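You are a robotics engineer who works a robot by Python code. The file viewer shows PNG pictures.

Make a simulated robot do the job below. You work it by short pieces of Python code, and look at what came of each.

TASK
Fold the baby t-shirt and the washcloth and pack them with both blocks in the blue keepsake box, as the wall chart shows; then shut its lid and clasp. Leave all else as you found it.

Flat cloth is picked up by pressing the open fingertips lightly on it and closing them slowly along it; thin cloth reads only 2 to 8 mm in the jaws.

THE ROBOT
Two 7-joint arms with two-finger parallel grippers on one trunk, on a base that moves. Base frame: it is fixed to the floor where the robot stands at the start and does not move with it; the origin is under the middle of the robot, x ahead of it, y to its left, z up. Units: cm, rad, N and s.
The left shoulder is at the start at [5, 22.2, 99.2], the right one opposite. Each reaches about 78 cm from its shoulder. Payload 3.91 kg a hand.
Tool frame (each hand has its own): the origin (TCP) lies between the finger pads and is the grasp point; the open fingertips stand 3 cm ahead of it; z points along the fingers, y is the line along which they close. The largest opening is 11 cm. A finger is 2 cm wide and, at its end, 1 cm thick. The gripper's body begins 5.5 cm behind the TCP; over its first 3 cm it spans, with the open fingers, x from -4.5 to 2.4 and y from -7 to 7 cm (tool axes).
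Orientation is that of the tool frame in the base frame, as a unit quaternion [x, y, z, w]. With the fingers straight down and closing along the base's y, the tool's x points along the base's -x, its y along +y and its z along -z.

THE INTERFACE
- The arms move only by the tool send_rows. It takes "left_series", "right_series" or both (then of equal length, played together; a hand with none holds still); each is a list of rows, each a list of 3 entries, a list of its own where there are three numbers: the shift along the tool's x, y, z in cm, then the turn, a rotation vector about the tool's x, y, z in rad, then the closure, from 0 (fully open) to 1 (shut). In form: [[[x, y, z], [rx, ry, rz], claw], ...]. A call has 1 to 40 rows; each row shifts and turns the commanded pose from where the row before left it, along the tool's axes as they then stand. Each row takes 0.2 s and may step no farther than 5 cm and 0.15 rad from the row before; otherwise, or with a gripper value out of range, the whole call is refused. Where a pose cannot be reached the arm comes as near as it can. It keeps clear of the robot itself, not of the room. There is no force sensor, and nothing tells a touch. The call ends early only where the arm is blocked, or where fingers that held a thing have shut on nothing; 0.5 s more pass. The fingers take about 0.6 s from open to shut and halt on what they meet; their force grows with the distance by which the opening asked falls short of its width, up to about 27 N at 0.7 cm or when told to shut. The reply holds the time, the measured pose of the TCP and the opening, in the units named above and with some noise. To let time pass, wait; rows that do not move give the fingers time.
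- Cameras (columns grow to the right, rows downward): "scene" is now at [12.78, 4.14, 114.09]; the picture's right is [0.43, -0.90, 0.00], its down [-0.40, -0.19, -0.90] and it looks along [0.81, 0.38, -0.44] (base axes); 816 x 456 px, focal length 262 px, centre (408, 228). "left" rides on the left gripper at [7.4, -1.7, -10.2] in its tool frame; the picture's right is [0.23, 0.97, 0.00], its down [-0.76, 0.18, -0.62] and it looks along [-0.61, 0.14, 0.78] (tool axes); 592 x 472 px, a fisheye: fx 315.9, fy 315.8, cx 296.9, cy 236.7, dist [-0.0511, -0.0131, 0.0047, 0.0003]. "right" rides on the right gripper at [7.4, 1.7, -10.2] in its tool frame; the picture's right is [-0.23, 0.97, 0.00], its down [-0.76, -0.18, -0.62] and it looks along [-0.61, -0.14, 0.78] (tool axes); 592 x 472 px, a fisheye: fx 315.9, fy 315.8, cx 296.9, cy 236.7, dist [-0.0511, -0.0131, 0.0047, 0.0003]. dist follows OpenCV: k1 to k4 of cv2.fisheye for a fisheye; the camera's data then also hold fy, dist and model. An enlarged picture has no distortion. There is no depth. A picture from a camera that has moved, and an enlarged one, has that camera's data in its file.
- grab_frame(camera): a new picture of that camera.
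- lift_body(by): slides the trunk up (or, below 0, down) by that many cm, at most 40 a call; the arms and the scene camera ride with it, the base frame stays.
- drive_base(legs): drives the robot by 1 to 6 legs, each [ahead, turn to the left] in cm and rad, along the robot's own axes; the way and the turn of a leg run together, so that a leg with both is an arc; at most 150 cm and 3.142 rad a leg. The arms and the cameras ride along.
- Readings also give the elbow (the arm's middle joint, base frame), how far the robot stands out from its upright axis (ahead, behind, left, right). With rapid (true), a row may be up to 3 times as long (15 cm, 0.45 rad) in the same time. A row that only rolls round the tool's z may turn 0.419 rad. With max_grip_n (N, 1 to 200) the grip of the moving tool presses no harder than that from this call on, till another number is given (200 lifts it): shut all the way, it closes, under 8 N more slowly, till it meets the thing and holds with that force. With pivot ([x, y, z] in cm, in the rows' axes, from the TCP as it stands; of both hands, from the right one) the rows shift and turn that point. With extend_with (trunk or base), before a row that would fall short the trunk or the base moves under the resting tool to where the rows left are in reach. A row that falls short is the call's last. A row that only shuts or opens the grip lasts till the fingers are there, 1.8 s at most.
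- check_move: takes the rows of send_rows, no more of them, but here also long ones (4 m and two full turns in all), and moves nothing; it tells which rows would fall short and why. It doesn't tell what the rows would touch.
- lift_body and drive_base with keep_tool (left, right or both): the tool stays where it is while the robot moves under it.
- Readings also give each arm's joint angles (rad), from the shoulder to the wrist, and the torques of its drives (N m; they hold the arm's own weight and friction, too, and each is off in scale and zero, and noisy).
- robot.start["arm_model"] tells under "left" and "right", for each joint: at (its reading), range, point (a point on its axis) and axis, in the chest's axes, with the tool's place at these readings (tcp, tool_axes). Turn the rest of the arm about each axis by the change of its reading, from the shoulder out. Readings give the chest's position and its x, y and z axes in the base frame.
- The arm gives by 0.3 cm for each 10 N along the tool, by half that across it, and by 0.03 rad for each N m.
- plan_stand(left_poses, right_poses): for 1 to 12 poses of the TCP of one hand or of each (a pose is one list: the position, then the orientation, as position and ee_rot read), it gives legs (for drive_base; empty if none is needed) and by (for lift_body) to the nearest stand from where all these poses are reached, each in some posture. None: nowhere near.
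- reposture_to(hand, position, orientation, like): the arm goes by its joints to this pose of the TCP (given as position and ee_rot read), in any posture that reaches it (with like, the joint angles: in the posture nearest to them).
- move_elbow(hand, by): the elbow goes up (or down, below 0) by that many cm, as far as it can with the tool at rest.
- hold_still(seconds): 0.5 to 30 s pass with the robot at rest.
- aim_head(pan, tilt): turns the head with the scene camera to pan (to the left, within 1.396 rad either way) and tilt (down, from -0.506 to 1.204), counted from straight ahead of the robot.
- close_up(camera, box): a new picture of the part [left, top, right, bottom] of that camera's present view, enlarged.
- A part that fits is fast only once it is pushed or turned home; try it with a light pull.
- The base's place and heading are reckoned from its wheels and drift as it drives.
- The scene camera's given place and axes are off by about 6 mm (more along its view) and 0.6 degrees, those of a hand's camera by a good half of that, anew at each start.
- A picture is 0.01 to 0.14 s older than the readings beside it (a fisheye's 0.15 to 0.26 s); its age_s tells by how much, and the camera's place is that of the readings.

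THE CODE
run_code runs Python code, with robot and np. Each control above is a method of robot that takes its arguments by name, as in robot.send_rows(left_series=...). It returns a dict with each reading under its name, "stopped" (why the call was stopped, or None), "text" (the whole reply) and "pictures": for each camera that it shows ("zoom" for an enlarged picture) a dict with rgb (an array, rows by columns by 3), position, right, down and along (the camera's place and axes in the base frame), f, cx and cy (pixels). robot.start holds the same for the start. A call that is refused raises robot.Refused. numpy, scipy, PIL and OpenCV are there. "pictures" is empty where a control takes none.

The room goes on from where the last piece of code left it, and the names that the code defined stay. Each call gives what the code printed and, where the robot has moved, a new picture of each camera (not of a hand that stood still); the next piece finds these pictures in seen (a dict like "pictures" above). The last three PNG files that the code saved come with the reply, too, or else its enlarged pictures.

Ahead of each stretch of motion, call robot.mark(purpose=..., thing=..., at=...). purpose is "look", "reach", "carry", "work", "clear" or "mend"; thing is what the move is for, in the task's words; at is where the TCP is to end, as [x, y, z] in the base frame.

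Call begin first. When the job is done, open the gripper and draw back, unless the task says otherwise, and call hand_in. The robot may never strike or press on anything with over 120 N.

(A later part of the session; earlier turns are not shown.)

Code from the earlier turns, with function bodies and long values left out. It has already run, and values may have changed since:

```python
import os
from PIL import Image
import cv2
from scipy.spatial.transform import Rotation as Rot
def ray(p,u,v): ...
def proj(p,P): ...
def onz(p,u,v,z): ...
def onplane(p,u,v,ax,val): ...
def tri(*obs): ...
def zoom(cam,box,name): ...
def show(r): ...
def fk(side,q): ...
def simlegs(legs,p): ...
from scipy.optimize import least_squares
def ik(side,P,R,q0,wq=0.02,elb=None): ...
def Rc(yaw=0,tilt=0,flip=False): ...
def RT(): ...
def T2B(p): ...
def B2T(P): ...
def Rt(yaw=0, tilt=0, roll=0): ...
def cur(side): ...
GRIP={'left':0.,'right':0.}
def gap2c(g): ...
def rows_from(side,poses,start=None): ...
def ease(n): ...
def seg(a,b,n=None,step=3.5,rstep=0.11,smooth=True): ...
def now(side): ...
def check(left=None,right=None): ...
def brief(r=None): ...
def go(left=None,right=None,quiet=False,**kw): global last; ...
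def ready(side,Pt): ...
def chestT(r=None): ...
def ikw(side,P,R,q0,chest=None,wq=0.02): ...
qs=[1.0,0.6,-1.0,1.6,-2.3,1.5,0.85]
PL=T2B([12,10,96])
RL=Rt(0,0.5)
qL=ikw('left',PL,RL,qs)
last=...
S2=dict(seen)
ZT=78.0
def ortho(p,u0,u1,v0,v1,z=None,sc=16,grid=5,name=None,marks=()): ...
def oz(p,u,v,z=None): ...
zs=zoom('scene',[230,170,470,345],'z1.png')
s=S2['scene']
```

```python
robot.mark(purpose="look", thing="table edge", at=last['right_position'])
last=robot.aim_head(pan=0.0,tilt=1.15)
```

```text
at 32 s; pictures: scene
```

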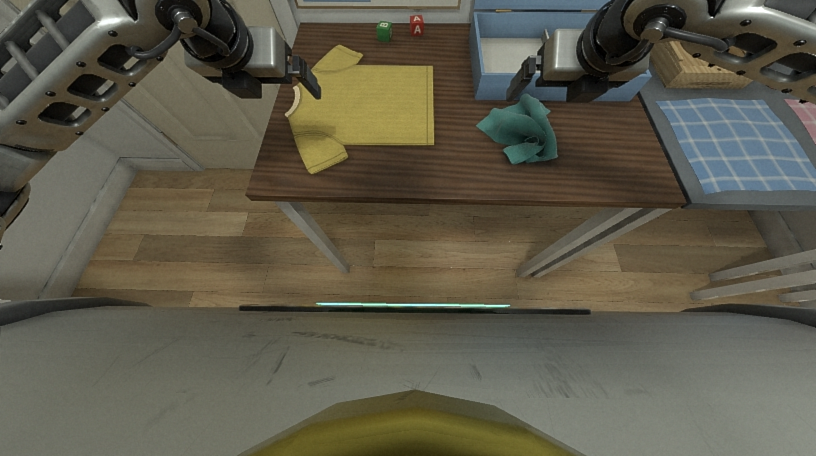

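```python
s=seen['scene']; print(B2T(s['position']),oz(s,408,308,78),oz(s,408,308,10),oz(s,408,308,119))
print(oz(s,345,272,0),oz(s,349,270,0),oz(s,290,203,74))
cp,cR=chestT()
for vr,zc in [(-21,114),(-21,108),(-21,120)]:
    ch=(T2B([35,vr,zc]),cR); print('---',vr,zc)
    for sd,P,t in [('left',[15,47.5,80.3],.6),('right',[37,40,80.3],.5),('left',[15,23,81],.9),('right',[37,31,81],.9),('left',[15,8,80.3],.5),('left',[15,8,80.3],.2),('right',[37,16,80.3],.6),('left',[15,33,81],-.3),('right',[37,25,81],-.4)]:
        print(sd,P,t,ikw(sd,T2B(P),Rt(0,t),qs,ch))
```

```text
[ 34.59 -26.62 123.19] [ 34.5  -21.04  78.  ] [ 34.35 -12.64  10.  ] [ 34.58 -26.1  119.  ]
[3.85 4.71 0.  ] [5.66 5.72 0.  ] [ 8.75  0.77 74.  ]
--- -21 114
left [15, 47.5, 80.3] 0.6 (array([ 1.08,  0.26, -1.08,  0.73, -2.41,  0.88,  0.48]), 0.0, array([  6.31,   9.7 , 101.03]))
right [37, 40, 80.3] 0.5 (array([ 1.03,  0.08, -1.19,  0.99, -2.58,  1.2 ,  0.92]), 0.0, array([57.18, 10.39, 99.4 ]))
left [15, 23, 81] 0.9 (array([ 1.74,  0.51, -2.55,  2.09, -2.84,  1.14,  2.25]), 2.96, array([ -1.43,   9.74, 116.75]))
right [37, 31, 81] 0.9 (array([ 1.31,  0.26, -1.98,  1.63, -2.84,  1.25,  1.9 ]), 0.0, array([ 62.53,  12.54, 105.81]))
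left [15, 8, 80.3] 0.5 (array([ 1.52,  0.87, -2.41,  2.47, -2.84,  1.26,  1.98]), 0.34, array([ -9.6 ,   3.26, 111.45]))
left [15, 8, 80.3] 0.2 (array([ 0.57,  1.01, -1.17,  2.37, -2.44,  1.52,  1.24]), 0.0, array([-11.7 ,  -6.71,  99.84]))
right [37, 16, 80.3] 0.6 (array([ 0.92,  0.38, -1.62,  2.04, -2.84,  1.65,  1.65]), 0.0, array([65.81,  7.  , 96.6 ]))
left [15, 33, 81] -0.3 (array([ 1.14,  0.2 , -1.  ,  0.62, -2.11,  1.77,  0.31]), 0.0, array([  7.99,  10.84, 102.76]))
right [37, 25, 81] -0.4 (array([ 1.02,  0.02, -1.03,  0.91, -2.03,  1.88,  0.8 ]), 0.0, array([55.53, 10.27, 99.28]))
--- -21 108
left [15, 47.5, 80.3] 0.6 (array([ 1.14,  0.33, -1.06,  0.89, -2.39,  1.04,  0.51]), 0.0, array([ 4.31,  9.97, 96.82]))
right [37, 40, 80.3] 0.5 (array([ 1.11,  0.12, -1.15,  1.11, -2.53,  1.34,  0.92]), 0.0, array([58.29, 11.44, 95.52]))
left [15, 23, 81] 0.9 (array([ 1.89,  0.64, -2.54,  2.24, -2.84,  1.13,  2.18]), 1.47, array([ -4.51,   7.18, 114.21]))
right [37, 31, 81] 0.9 (array([ 1.24,  0.35, -1.7 ,  1.75, -2.84,  1.39,  1.65]), 0.0, array([64.95, 11.51, 98.4 ]))
left [15, 8, 80.3] 0.5 (array([ 0.15,  0.78, -0.65,  2.49, -2.76,  1.75,  0.96]), 3.14, array([ -7.4 , -11.84,  86.44]))
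left [15, 8, 80.3] 0.2 (array([ 0.7 ,  1.03, -1.08,  2.49, -2.25,  1.66,  1.27]), 0.0, array([-12.08,  -5.25,  95.68]))
right [37, 16, 80.3] 0.6 (array([ 0.82,  0.34, -1.36,  2.15, -2.84,  1.85,  1.46]), 0.0, array([64.96,  5.83, 88.82]))
left [15, 33, 81] -0.3 (array([ 1.2 ,  0.26, -0.98,  0.77, -2.05,  1.91,  0.39]), 0.0, array([ 6.14, 11.14, 98.56]))
right [37, 25, 81] -0.4 (array([ 1.1 ,  0.05, -1.02,  1.03, -1.93,  1.99,  0.89]), 0.0, array([56.59, 11.42, 95.42]))
--- -21 120
left [15, 47.5, 80.3] 0.6 (array([ 1.06,  0.1 , -1.07,  0.35, -2.34,  0.66,  0.32]), 0.0, array([ 11.17,  10.11, 106.38]))
right [37, 40, 80.3] 0.5 (array([ 0.98,  0.  , -1.22,  0.78, -2.62,  1.03,  0.9 ]), 0.0, array([ 54.98,   9.38, 103.88]))
left [15, 23, 81] 0.9 (array([ 1.57,  0.42, -2.55,  1.91, -2.84,  1.13,  2.3 ]), 4.13, array([  1.23,  11.1 , 118.4 ]))
right [37, 31, 81] 0.9 (array([ 1.32,  0.12, -2.23,  1.46, -2.84,  1.12,  2.12]), 0.0, array([ 58.72,  12.94, 111.56]))
left [15, 8, 80.3] 0.5 (array([ 1.49,  0.64, -2.55,  2.28, -2.84,  1.18,  2.19]), 1.73, array([ -4.57,   7.68, 116.46]))
left [15, 8, 80.3] 0.2 (array([ 0.48,  0.96, -1.23,  2.22, -2.58,  1.38,  1.21]), 0.0, array([-10.82,  -7.71, 103.84]))
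right [37, 16, 80.3] 0.6 (array([ 1.01,  0.33, -1.88,  1.88, -2.84,  1.47,  1.85]), 0.0, array([ 64.5 ,   8.55, 104.15]))
left [15, 33, 81] -0.3 (array([ 1.17,  0.  , -0.96,  0.14, -2.19,  1.55,  0.1 ]), 0.12, array([ 13.86,  11.48, 109.43]))
right [37, 25, 81] -0.4 (array([ 0.97, -0.05, -1.05,  0.71, -2.11,  1.74,  0.67]), 0.0, array([ 53.43,   9.32, 104.07]))
at 32 s; pictures: none, as the robot has not moved
```

```python
robot.mark(purpose="reach", thing="baby t-shirt", at=T2B([12,25.5,96]).tolist())
last=robot.drive_base(legs=[[15.8,-0.015]]); brief(); print(last['robot x, y, heading'])
last=robot.aim_head(pan=0.0,tilt=0.85)
```

```text
stopped None t 33.6 chest [ 34.57 -21.24 114.08]
left [12.49 25.91 96.  ] gap 11.02 q [ 0.96  0.89 -0.89  2.08 -2.23  1.62  0.92] elb [ -9.87   0.75 103.7 ] tq [ 8.44  2.81  5.16  0.01 -0.47 -0.25  0.05]
right [56.56 25.25 96.02] gap 11.02 q [ 1.32  1.01 -1.33  2.11 -2.12  1.44  1.11] elb [ 80.9    0.94 110.2 ] tq [13.38  1.32  7.77 -0.49 -0.43 -0.29 -0.12]
[76.48, -38.6, 1.403]
at 35 s; pictures: scene, right, left
```

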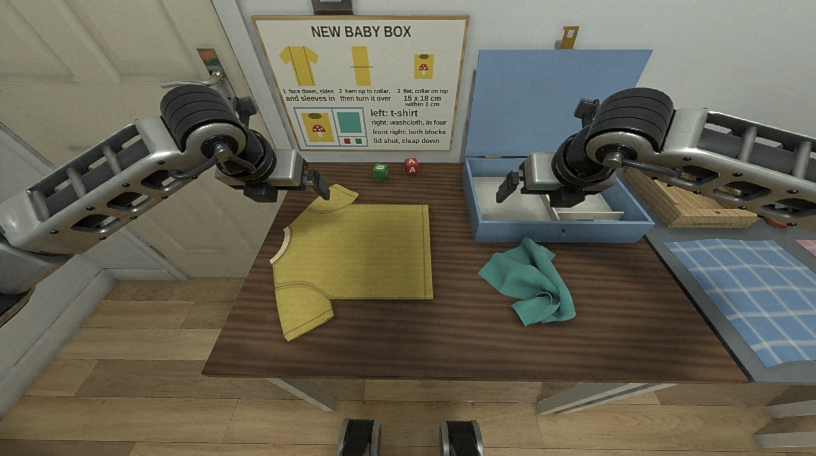

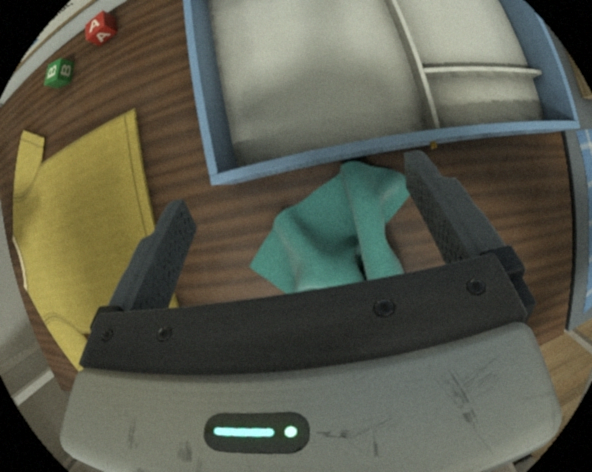

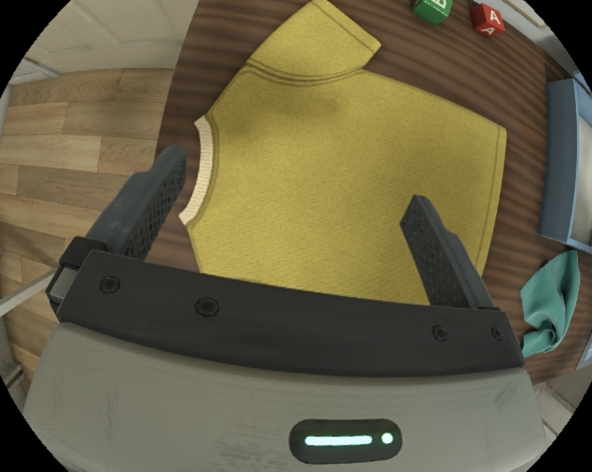

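```python
S3=dict(seen); R3=last
zs3=zoom('scene',[240,165,470,350],'z1.png')
zb3=zoom('scene',[450,130,680,335],'z2.png')
im=np.hstack([cv2.resize(S3['left']['rgb'][120:270,140:470],None,fx=3,fy=3,interpolation=cv2.INTER_CUBIC)])
im2=np.hstack([cv2.resize(S3['right']['rgb'][120:270,140:470],None,fx=3,fy=3,interpolation=cv2.INTER_CUBIC)])
out=np.vstack([im,im2]).copy()
for k,(sd) in enumerate(['left','right']):
    P,R=cur(sd)
    for x in (-1,1):
        for y in (-6.5,-5.5,5.5,6.5):
            u,v=proj(S3[sd],P+R@np.array([x,y,3]))
            cv2.circle(out,(int((u-140)*3),int((v-120)*3)+450*k),2,(255,0,0),-1)
Image.fromarray(out).save('z3.png')
```

```text
at 35 s; pictures: z1.png, z2.png, z3.png
```

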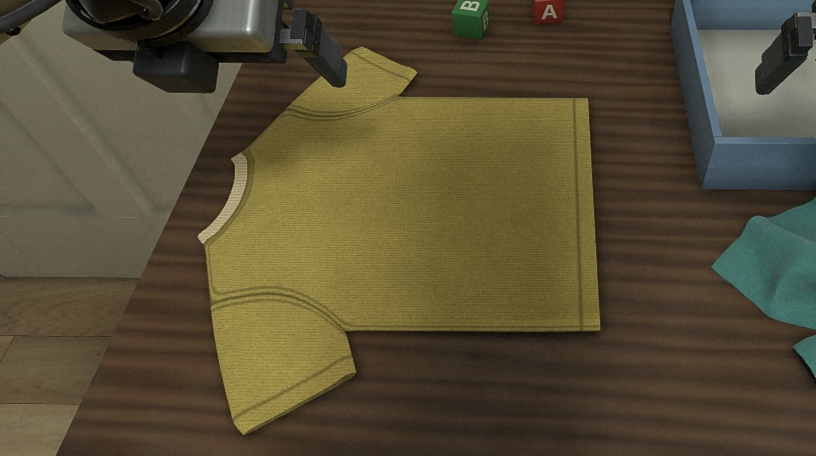

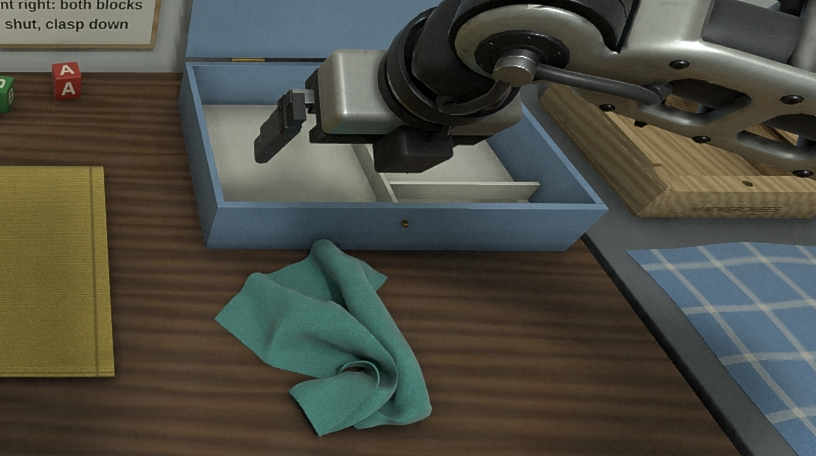

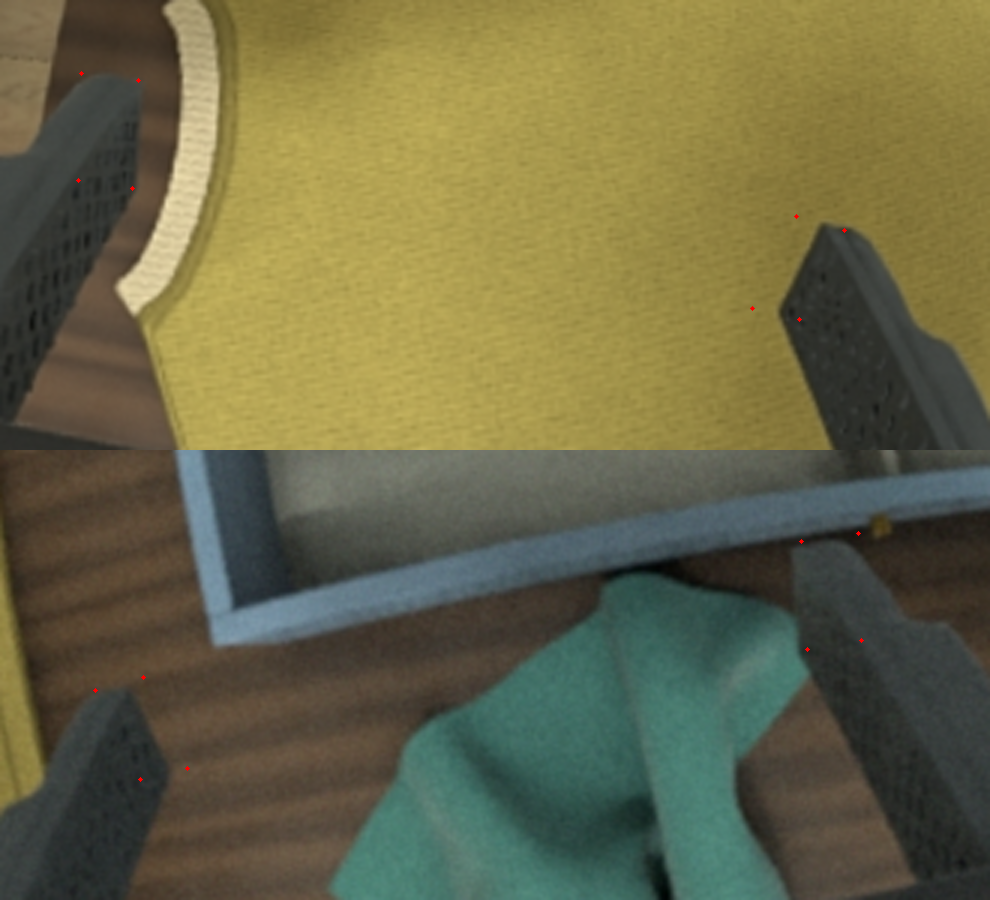

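```python
CAL={k:np.zeros(6) for k in ['scene','left','right']}
def corr(p,cam,c=None,base=None):
    # correction in the axes of the unzoomed camera
    c=CAL[base or cam] if c is None else c
    A=np.stack([cam['right'],cam['down'],cam['along']],1)
    dR=Rot.from_rotvec(A@c[3:]).as_matrix(); q=dict(p)
    q['position']=np.array(p['position'])+A@c[:3]
    for k in ['right','down','along']: q[k]=dR@np.array(p[k])
    return q
views={'z3':(zs3,S3['scene'],'scene',0),'b3':(zb3,S3['scene'],'scene',0),'z2':(zs,S2['scene'],'scene',1),'l2':(S2['left'],S2['left'],'left',1),'r2':(S2['right'],S2['right'],'right',1),'l3':(S3['left'],S3['left'],'left',0),'r3':(S3['right'],S3['right'],'right',0)}
obs={'A':dict(z3=(600,330.5),z2=(622,294),l2=(500,212),r2=(152,200)),
'B':dict(z3=(588,98.5),z2=(613,113.5),l2=(509,38),r2=(137,11),l3=(506,129),r3=(135,109)),
'C':dict(z3=(347,331),z2=(397,293),l2=(352,171)),
'D':dict(z3=(399,97),z2=(442,111),l3=(362,70)),
'E':dict(z3=(356,373),z2=(405,323),l2=(358,210),r2=(64,256)),
'F':dict(z3=(245,434),z2=(306,369),l2=(277,242),r2=(50,290)),
'G':dict(z3=(418,72),z2=(460,91),l3=(381,45),r2=(51,52)),
'H':dict(z3=(197,236),z2=(264,217),l2=(217,60),l3=(179,216)),
'I':dict(z3=(231,159),l3=(194,123)),
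'J':dict(z3=(712,267),z2=(722,246),r2=(224,120),r3=(250,266)),
'K':dict(b3=(215,202),r3=(212,185)),'L':dict(b3=(608,208),r3=(579,128))}
fing={'left':[((1,-5.5,3),(140,80)),((-1,-5.5,3),(135,188)),((1,5.5,3),(823,224)),((-1,5.5,3),(779,314))],
'right':[((1,-5.5,3),(130,238)),((-1,-5.5,3),(168,318)),((1,5.5,3),(792,97)),((-1,5.5,3),(800,200))]}
names=list(obs); X0=np.array([tri(*[(views[v][0],*uv) for v,uv in obs[n].items()])[0] for n in names])
def res(x):
    cs={k:x[6*i:6*i+6] for i,k in enumerate(CAL)}; d=x[18:21]; X=x[21:].reshape(-1,3); e=[]
    e+=list(cs['scene']/[.4,.4,.8,.007,.007,.007])+list(cs['left']/[.25,.25,.4,.004,.004,.004])+list(cs['right']/[.25,.25,.4,.004,.004,.004])+list(d/[.4,.4,.005])
    cv={v:corr(p,cam,cs[nm]) for v,(p,cam,nm,old) in views.items()}
    c0=np.array(R3['chest position'])
    for n,P in zip(names,X):
        for v,uv in obs[n].items():
            Q=P if not views[v][3] else Rot.from_euler('z',d[2]).apply(P-c0)+c0+[d[0],d[1],0]
            e+=list((proj(cv[v],Q)-uv)/(2.0 if v in('z3','z2','b3') else 1.3))
    for sd in fing:
        P=np.array(R3[sd+'_position']);R=Rot.from_quat(R3[sd+'_ee_rot']).as_matrix()
        for pt,uv in fing[sd]: e+=list((proj(cv[sd[0]+'3'],P+R@np.array(pt))-(np.array(uv)/3+[140,120]))/1.8)
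    zz=X[:9,2]; e+=list((zz-zz.mean())/.15)
    return np.array(e)
sol=least_squares(res,np.concatenate([np.zeros(21),X0.ravel()]),loss='soft_l1')
print(np.sqrt(np.mean(sol.fun**2)))
for i,k in enumerate(CAL): CAL[k]=sol.x[6*i:6*i+6]; print(k,CAL[k][:3],np.degrees(CAL[k][3:]))
print(sol.x[18:21])
for n,P in zip(names,sol.x[21:].reshape(-1,3)): print(n,B2T(P))
```

```text
0.4966472787088109
scene [-0.2  -0.01 -0.98] [-0.24 -0.65 -0.15]
left [-0.22 -0.14  0.57] [-0.08 -0.19  0.12]
right [ 0.2  -0.09  0.15] [0.12 0.02 0.19]
[0.06 0.1  0.  ]
A [38.65 13.78 78.05]
B [38.74 40.53 77.98]
C [18.41 13.62 77.97]
D [18.26 40.59 77.99]
E [19.83 10.11 78.04]
F [12.65  5.52 78.01]
G [19.87 44.45 78.07]
H [ 3.07 22.48 78.  ]
I [ 3.02 31.69 77.99]
J [48.61 19.95 77.67]
K [49.05 28.65 84.27]
L [86.54 28.55 84.13]
at 35 s; pictures: none, as the robot has not moved
```

```python
ZT=77.6
def pic(cam,fresh=True):
    p=robot.grab_frame(camera=cam)['pictures'][cam] if fresh else seen[cam]
    return corr(p,p,base=cam)
def zoomc(cam,box,name=None):
    base=robot.grab_frame(camera=cam)['pictures'][cam]
    p=robot.close_up(camera=cam, box=[int(b) for b in box])['pictures']['zoom']
    if name: Image.fromarray(p['rgb']).save(name)
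    return corr(p,base,base=cam)
def zoomT(cam,u0,u1,v0,v1,name=None,z0=77.6,z1=80):
    p=pic(cam); px=proj(p,T2B([[u,v,z] for u in(u0,u1) for v in(v0,v1) for z in(z0,z1)]))
    H,W=p['rgb'].shape[:2]
    return zoomc(cam,[max(0,px[:,0].min()),max(0,px[:,1].min()),min(W,px[:,0].max()),min(H,px[:,1].max())],name)
def lowpt(R,gap=0):
    c=np.array([[x,y,3.] for x in(-1,1) for y in(-gap/2-1,gap/2+1)]); return (c@R.T)[:,2].min()
def tip(Pt,R,gap):
    # pose whose lowest fingertip edge is at Pt (table frame)
    xe=-1. if R[2,0]>0.02 else (1. if R[2,0]<-0.02 else 0.)
    return (T2B(Pt)-R@np.array([xe,0,3.]),R,gap2c(gap))
def tipnow(side):
    P,R=cur(side); xe=-1. if R[2,0]>0.02 else (1. if R[2,0]<-0.02 else 0.)
    return B2T(P+R@np.array([xe,0,3.]))
def bez(a,ctrl,b,n,cfrac=1.0):
    pts=[a[0]]+[np.asarray(c,float) for c in ctrl]+[b[0]]
    rv=Rot.from_matrix(a[1].T@b[1]).as_rotvec(); out=[]
    for t in ease(n):
        q=[p.copy() for p in pts]
        while len(q)>1: q=[q[i]*(1-t)+q[i+1]*t for i in range(len(q)-1)]
        out.append((q[0],a[1]@Rot.from_rotvec(rv*t).as_matrix(),a[2]+(b[2]-a[2])*min(1,t/cfrac)))
    return out
UP=np.array([0,0,1.])
RA=Rt(0,0.55); RB=Rt(0,0.45)
a=tip([14.2,45.9,79.2],RA,4.0); b=tip([35.7,39.5,79.2],RB,4.0)
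L=bez(now('left'),[a[0]+UP*9],a,12); Rr=bez(now('right'),[b[0]+UP*14],b,12)
r=check(L,Rr)
if 'short' not in r['text']:
    robot.mark(purpose="reach", thing="baby t-shirt", at=a[0].tolist())
    go(L,Rr); print(tipnow('left'),tipnow('right'))
```

```text
every row is in reach
stopped None t 37.8 chest [ 34.57 -21.2  114.08]
left [14.27 45.17 82.26] gap 4.0 q [ 1.04  0.37 -1.03  0.95 -2.42  1.05  0.53] elb [  3.17   8.76 100.7 ] tq [14.26  0.42  3.96  2.1  -0.29 -0.34  0.05]
right [35.7  39.06 82.35] gap 4.0 q [ 1.22  0.08 -1.46  0.98 -2.29  1.18  1.02] elb [ 57.01  11.88 103.9 ] tq [20.37 -0.75  5.93  0.75 -0.34 -0.22 -0.15]
[14.26 45.87 79.18] [35.7  39.48 79.21]
at 38 s; pictures: scene, right, left
```

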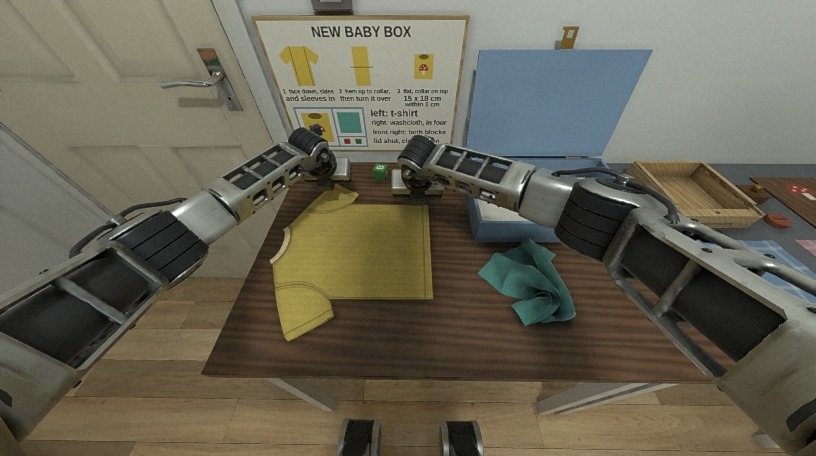

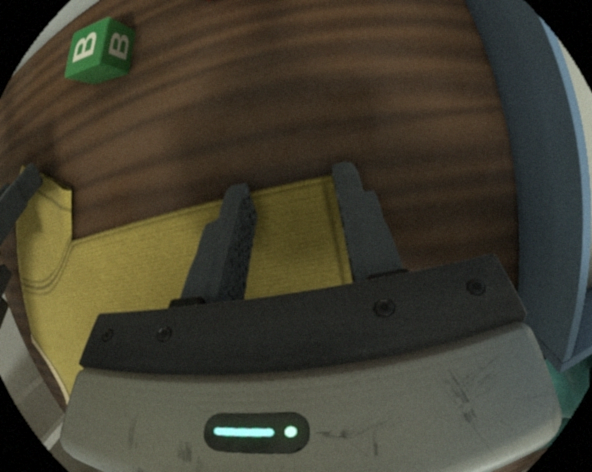

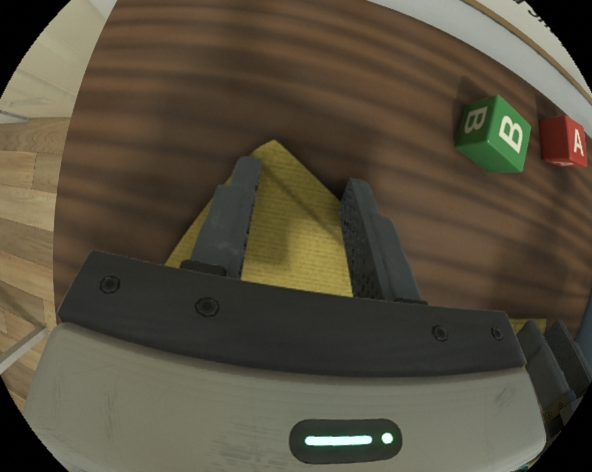

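```python
pl=pic('left'); pr=pic('right')
def feet(c,g): return [(c[0]+s*(g/2+d),c[1]) for s in(-1,1) for d in(0,1)]
ortho(pl,4,26,38,54,z=78,sc=36,grid=2,name='z1.png',marks=feet([14.2,45.9],4))
ortho(pr,26,48,32,48,z=78,sc=36,grid=2,name='z2.png',marks=feet([35.7,39.5],4))
print(oz(pl,275,140,78),oz(pr,72,240,78))
```

```text
[12.68 48.92 78.  ] [18.3  40.81 78.  ]
at 38 s; pictures: z1.png, z2.png
```

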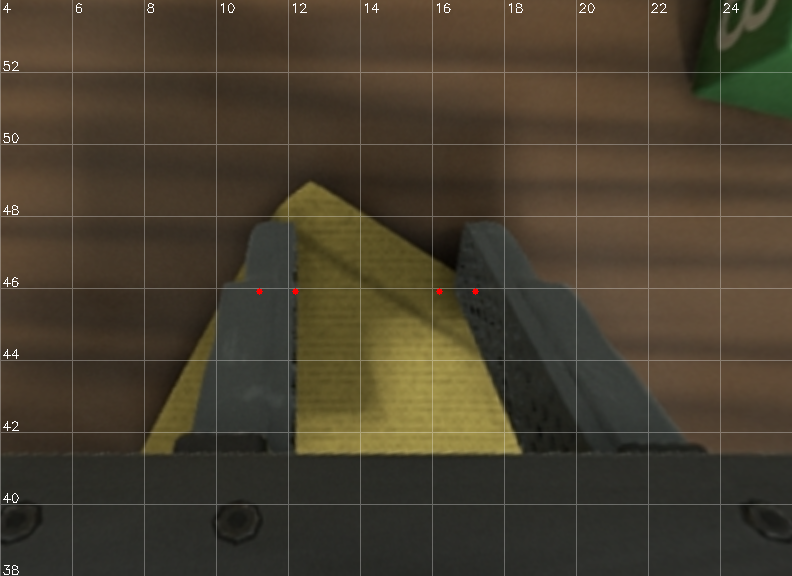

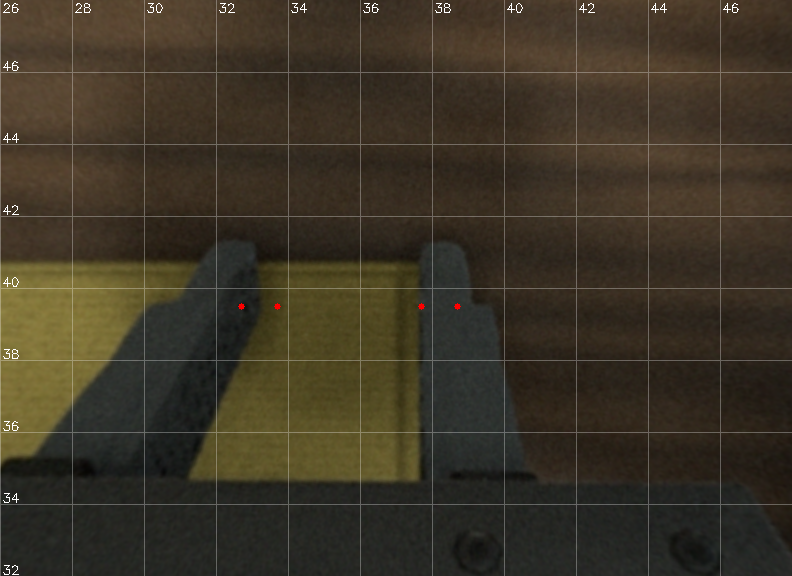

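```python
robot.mark(purpose="reach", thing="baby t-shirt", at=tip([14.2,45.7,77.5],RA,4.0)[0].tolist())
a=tip([14.2,45.7,77.6],RA,4.0); b=tip([35.7,39.7,77.6],RB,4.0)
go(seg(now('left'),a,4),seg(now('right'),b,4)); print(tipnow('left'),tipnow('right'))
```

```text
stopped None t 39.0 chest [ 34.58 -21.35 114.1 ]
left [14.24 45.04 81.27] gap 4.0 q [ 1.02  0.37 -1.03  0.94 -2.43  1.    0.54] elb [  3.12   8.45 100.2 ] tq [10.09  0.07  2.71  0.96  0.08 -0.12  0.02]
right [35.64 39.3  81.28] gap 4.0 q [ 1.2   0.06 -1.47  0.94 -2.3   1.14  1.  ] elb [ 56.44  11.68 103.4 ] tq [13.34 -1.17  2.85 -0.13  0.19 -0.19 -0.08]
[14.27 45.8  78.2 ] [35.64 39.72 78.15]
at 39 s; pictures: scene, right, left
```

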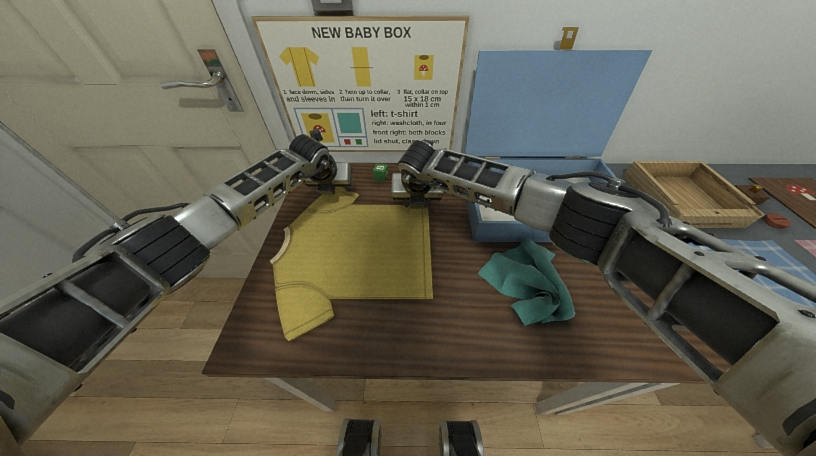

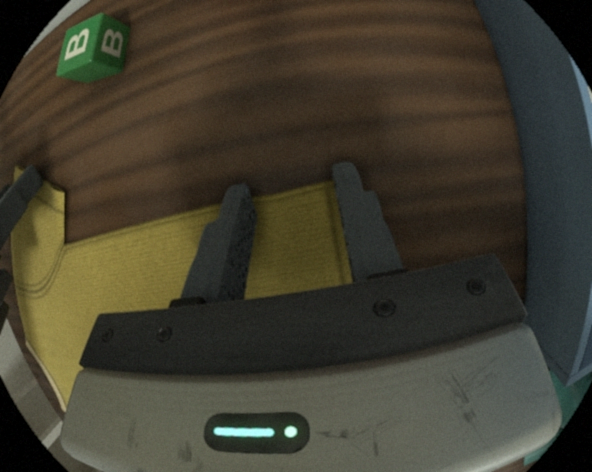

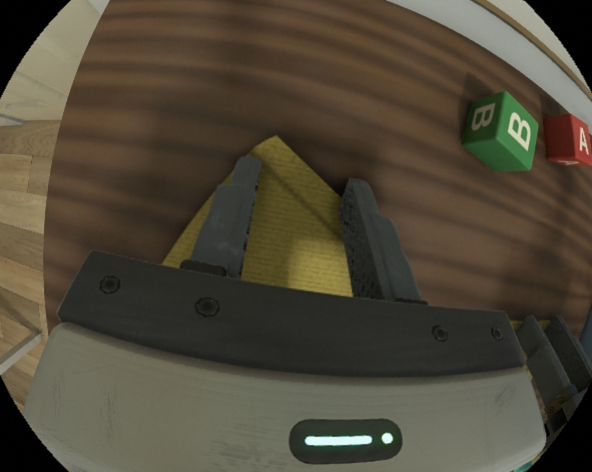

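```python
robot.mark(purpose="work", thing="baby t-shirt", at=last['left_position'])
cs=[gap2c(g) for g in np.linspace(4,0,9)[1:]]+[1.0]
rowsL=[[[0,0,0],[0,0,0],c] for c in cs]
last=robot.send_rows(left_series=rowsL,right_series=rowsL); GRIP['left']=GRIP['right']=1.0
brief(); print(tipnow('left'),tipnow('right'))
```

```text
stopped None t 41.9 chest [ 34.59 -21.33 114.08]
left [14.34 45.02 81.27] gap 0.32 q [ 1.02  0.37 -1.03  0.95 -2.44  1.01  0.54] elb [  3.12   8.45 100.1 ] tq [10.11  0.87  2.63  0.43 -0.02  0.2   0.03]
right [35.6  39.39 81.28] gap 0.25 q [ 1.2   0.05 -1.47  0.93 -2.3   1.14  0.99] elb [ 56.32  11.76 103.49] tq [13.65 -0.39  2.74 -0.25  0.21  0.22 -0.15]
[14.36 45.78 78.2 ] [35.6  39.81 78.15]
at 42 s; pictures: scene, right, left
```

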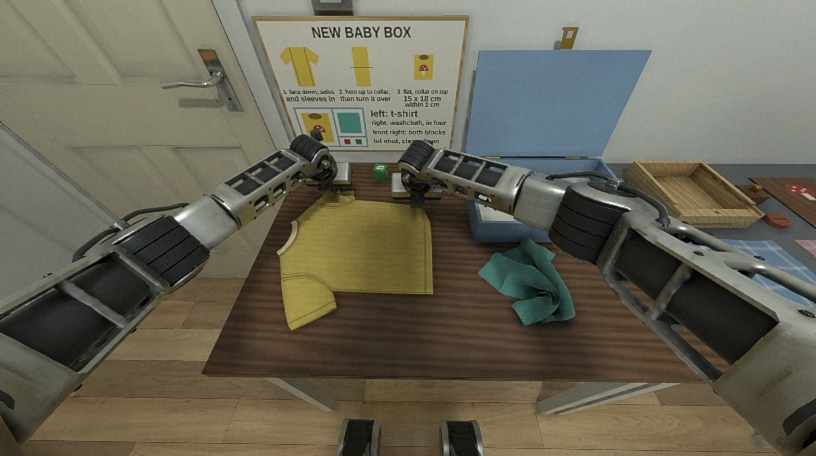

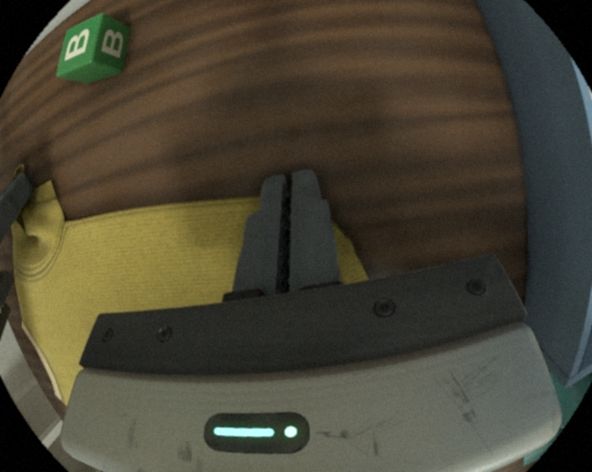

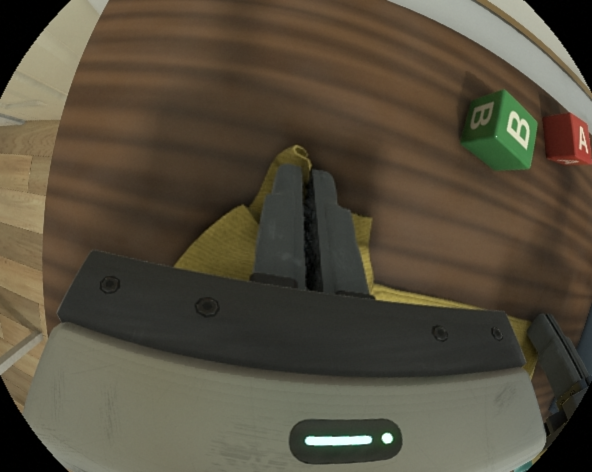

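```python
CMD={'left':(a[0],a[1]),'right':(b[0],b[1])}
zz=zoomT('scene',-1,44,2,52,'z1.png')
ortho(zz,-2,46,2,52,z=78.1,sc=18,name='z2.png')
p=zoomc('left',[200,120,420,300],'z3.png')
```

```text
at 42 s; pictures: z1.png, z2.png, z3.png
```

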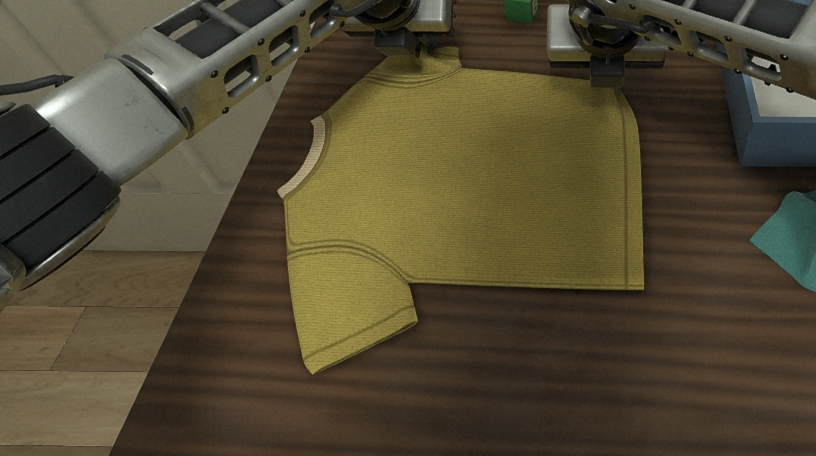

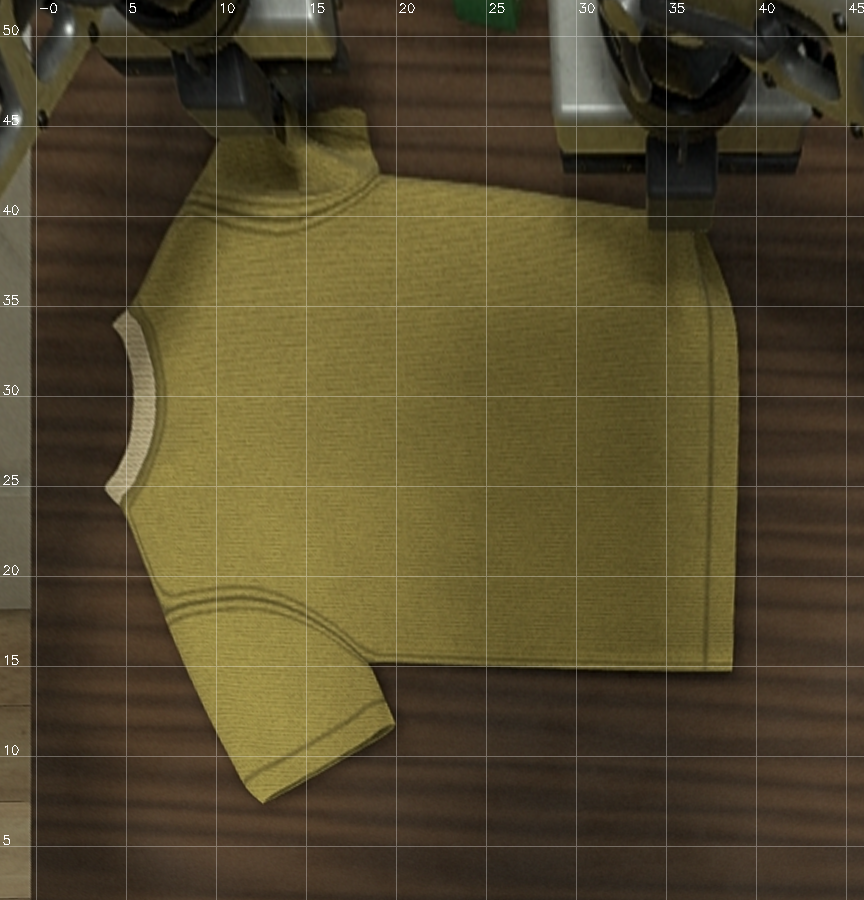

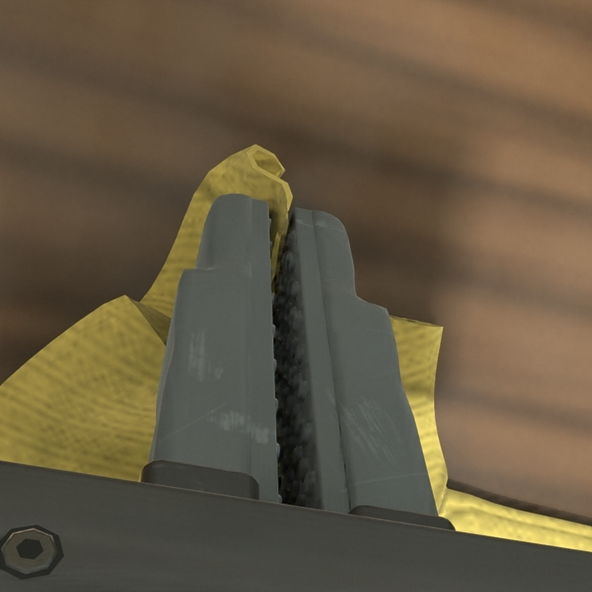

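```python
def rows_from(side,poses,start=None):
    P,R=start if start is not None else CMD[side]; rows=[]
    for Pn,Rn,c in poses:
        rows.append([(R.T@(Pn-P)).tolist(),Rot.from_matrix(R.T@Rn).as_rotvec().tolist(),float(c)]); P,R=Pn,Rn
    return rows
def now(side): return (CMD[side][0],CMD[side][1],GRIP[side])
def sync(side): CMD[side]=cur(side)
def go(left=None,right=None,quiet=False,**kw):
    global last
    if left and right:
        n=max(len(left),len(right)); left=left+[left[-1]]*(n-len(left)); right=right+[right[-1]]*(n-len(right))
    if left: kw['left_series']=rows_from('left',left)
    if right: kw['right_series']=rows_from('right',right)
    r=robot.send_rows(**kw); last=r
    for sd,s_ in (('left',left),('right',right)):
        if s_:
            GRIP[sd]=s_[-1][2]; CMD[sd]=(s_[-1][0],s_[-1][1])
            if r['stopped']: sync(sd)
    if not quiet or r['stopped']:
        brief(r)
        for sd in CMD:
            P,R=cur(sd); print(sd,'tip',tipnow(sd),'lag',RT().T@(P-CMD[sd][0]),round(Rot.from_matrix(R@CMD[sd][1].T).magnitude(),3))
        if 'short' in r['text'] or r['stopped']: print(r['text'][:600])
    return r
def arc(u0,u1,vc,r0,r1,h,angs,tilts,sgn=1,zb=78.3,yaw=0):
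    out=[]
    for t,tl in zip(angs,tilts):
        f=t/np.pi; r=r0+(r1-r0)*f
        out.append(tip([u0+(u1-u0)*f,vc+sgn*r*np.cos(t),zb+h*np.sin(t)],Rt(yaw,tl),0))
    return out
angs=np.radians(np.linspace(0,140,13)[1:])
L=arc(14.3,14.3,36.4,9.4,9.4,7.8,angs,np.linspace(.55,.7,13)[1:])
Rr=arc(35.65,35.9,35.9,3.9,3.9,3.6,angs,np.linspace(.45,.8,13)[1:])
r=check(L,Rr)
if 'short' not in r['text']:
    robot.mark(purpose="work", thing="baby t-shirt", at=L[-1][0].tolist())
    go(L,Rr)
    zz=zoomT('scene',-1,44,2,52,'z1.png')
    ortho(zz,-2,46,2,52,z=78.1,sc=18,name='z2.png')
```

```text
every row is in reach
stopped None t 44.8 chest [ 34.56 -21.19 114.05]
left [14.32 28.03 86.2 ] gap 0.32 q [ 0.72  0.84 -1.02  2.01 -2.7   1.29  1.05] elb [-8.77 -1.5  98.9 ] tq [ 8.87  2.72  4.73  1.31 -0.53 -0.06 -0.01]
right [35.89 31.49 83.5 ] gap 0.25 q [ 1.15  0.29 -1.63  1.61 -2.8   1.31  1.54] elb [ 63.37  10.32 102.  ] tq [16.14  0.01  7.24  0.87 -0.78  0.29 -0.13]
left tip [14.32 29.21 83.27] lag [ 0.02  0.   -0.05] 0.006
right tip [35.86 32.93 80.69] lag [0.04 0.03 0.08] 0.009
at 45 s; pictures: scene, right, left, z1.png, z2.png
```

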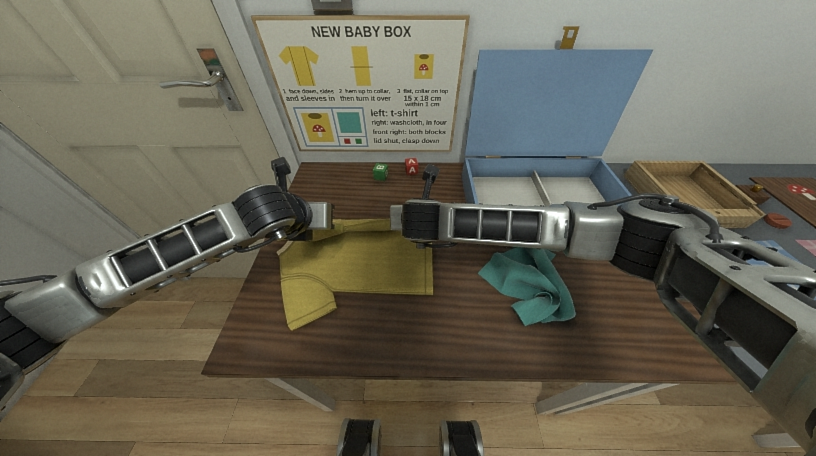

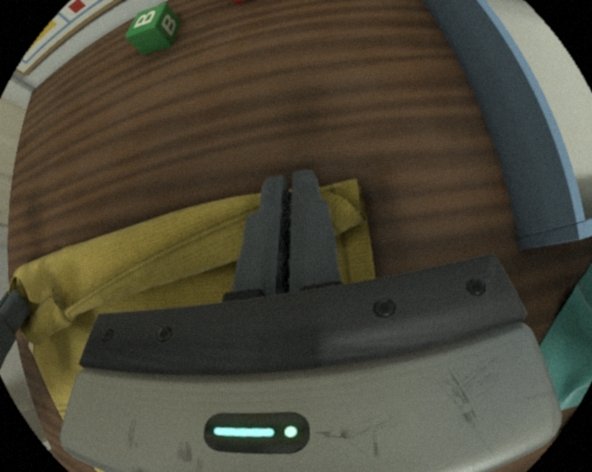

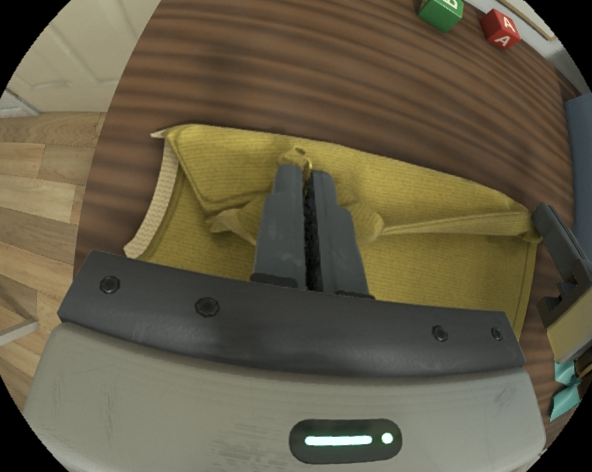

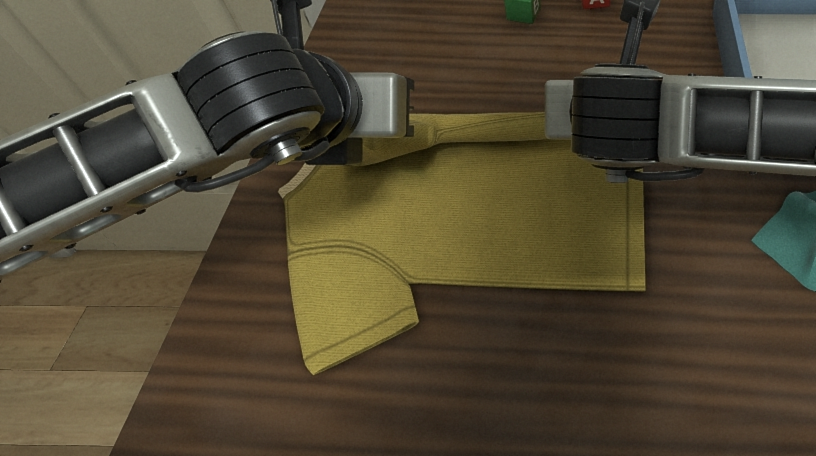

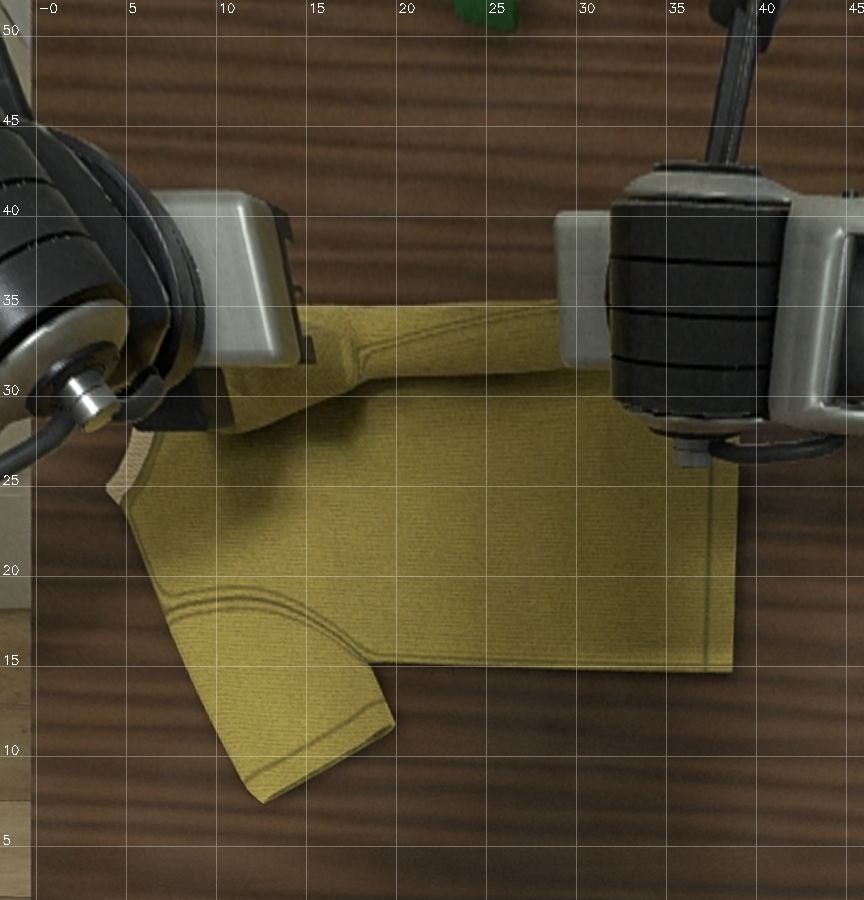

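```python
pl=zoomc('left',[110,70,560,330],'z1.png'); pr=zoomc('right',[20,120,400,350],'z2.png')
a1=ortho(pic('left'),0,42,22,42,z=78.4,sc=22,grid=2,name='t1.png'); a2=ortho(pic('right'),0,42,22,42,z=78.4,sc=22,grid=2,name='t2.png')
Image.fromarray(np.vstack([np.array(Image.open('t1.png')),np.array(Image.open('t2.png'))])).save('z3.png')
os.remove('t1.png'); os.remove('t2.png')
```

```text
at 45 s; pictures: z1.png, z2.png, z3.png
```

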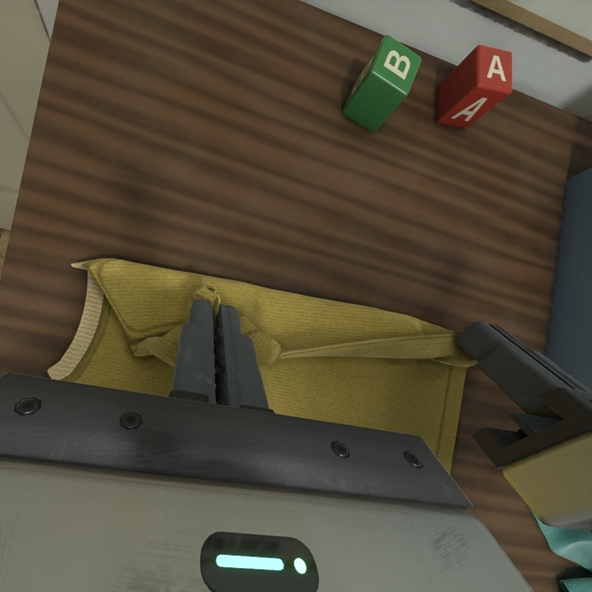

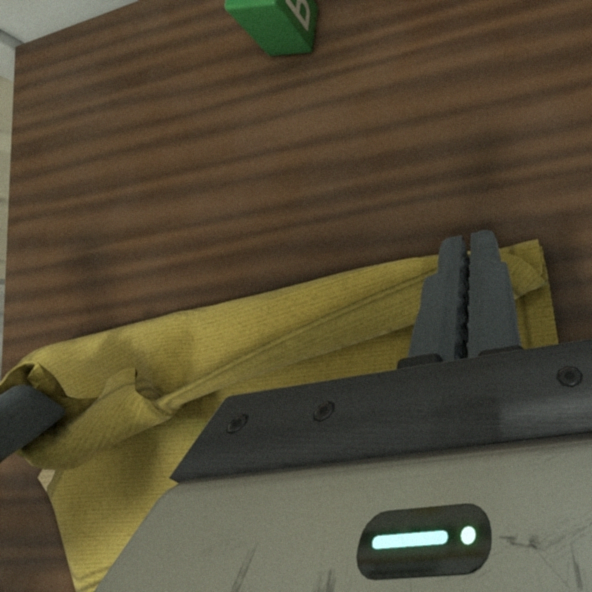

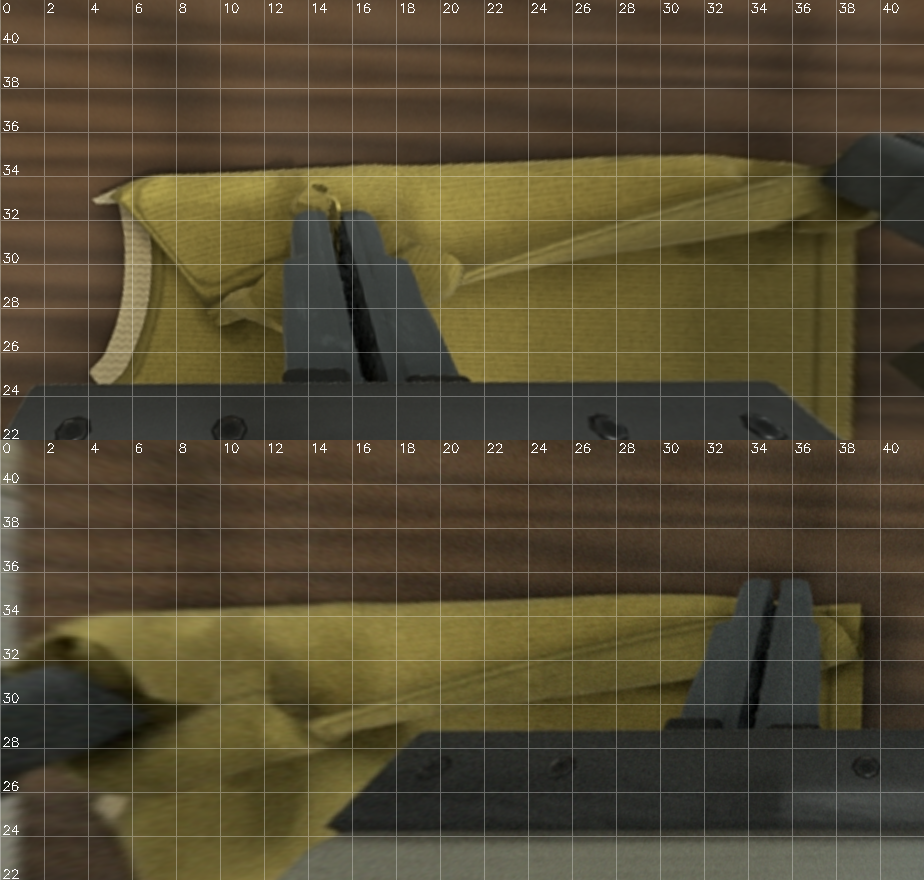

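```python
angs=np.radians(np.linspace(140,0,12)[1:])
L=arc(14.3,14.3,36.4,10.0,9.4,8.6,angs,np.linspace(.7,.55,12)[1:],zb=78.25)
Rr=arc(35.9,35.9,35.9,4.9,3.9,4.4,angs,np.linspace(.8,.45,12)[1:],zb=78.25)
a=tip([14.3,46.4,78.15],RA,0); b=tip([35.9,40.8,78.1],RB,0)
L+=[a]; Rr+=[b]
a2=tip([14.3,46.4,78.15],RA,4.2); b2=tip([35.9,40.8,78.1],RB,4.2)
L+=seg(a,a2,5,smooth=False)+[a2]; Rr+=seg(b,b2,5,smooth=False)+[b2]
a3=tip([14.3,45.4,83],RA,4.2); b3=tip([35.9,40,83],RB,4.2)
L+=seg(a2,a3,3); Rr+=seg(b2,b3,3)
r=check(L,Rr)
if 'short' not in r['text']:
    robot.mark(purpose="mend", thing="baby t-shirt", at=L[-1][0].tolist())
    go(L,Rr)
    zz=zoomT('scene',-1,44,2,52)
    ortho(zz,-2,46,2,54,z=78.2,sc=18,name='z2.png')
```

```text
every row is in reach
stopped None t 64.7 chest [ 34.56 -21.19 114.04]
left [14.27 44.66 86.1 ] gap 4.25 q [ 1.07  0.42 -1.    1.09 -2.42  1.15  0.57] elb [  1.67   8.61 101.5 ] tq [14.19 -0.01  4.31  1.66 -0.25 -0.46 -0.02]
right [35.94 39.6  86.14] gap 4.18 q [ 1.28  0.1  -1.45  1.02 -2.23  1.24  0.99] elb [ 57.62  12.49 105.8 ] tq [20.56 -0.51  6.18  0.03 -0.32 -0.26 -0.16]
left tip [14.28 45.41 83.03] lag [-0.03 -0.02  0.02] 0.011
right tip [35.94 39.99 83.  ] lag [0.04 0.01 0.  ] 0.006
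at 65 s; pictures: scene, right, left, z2.png
```

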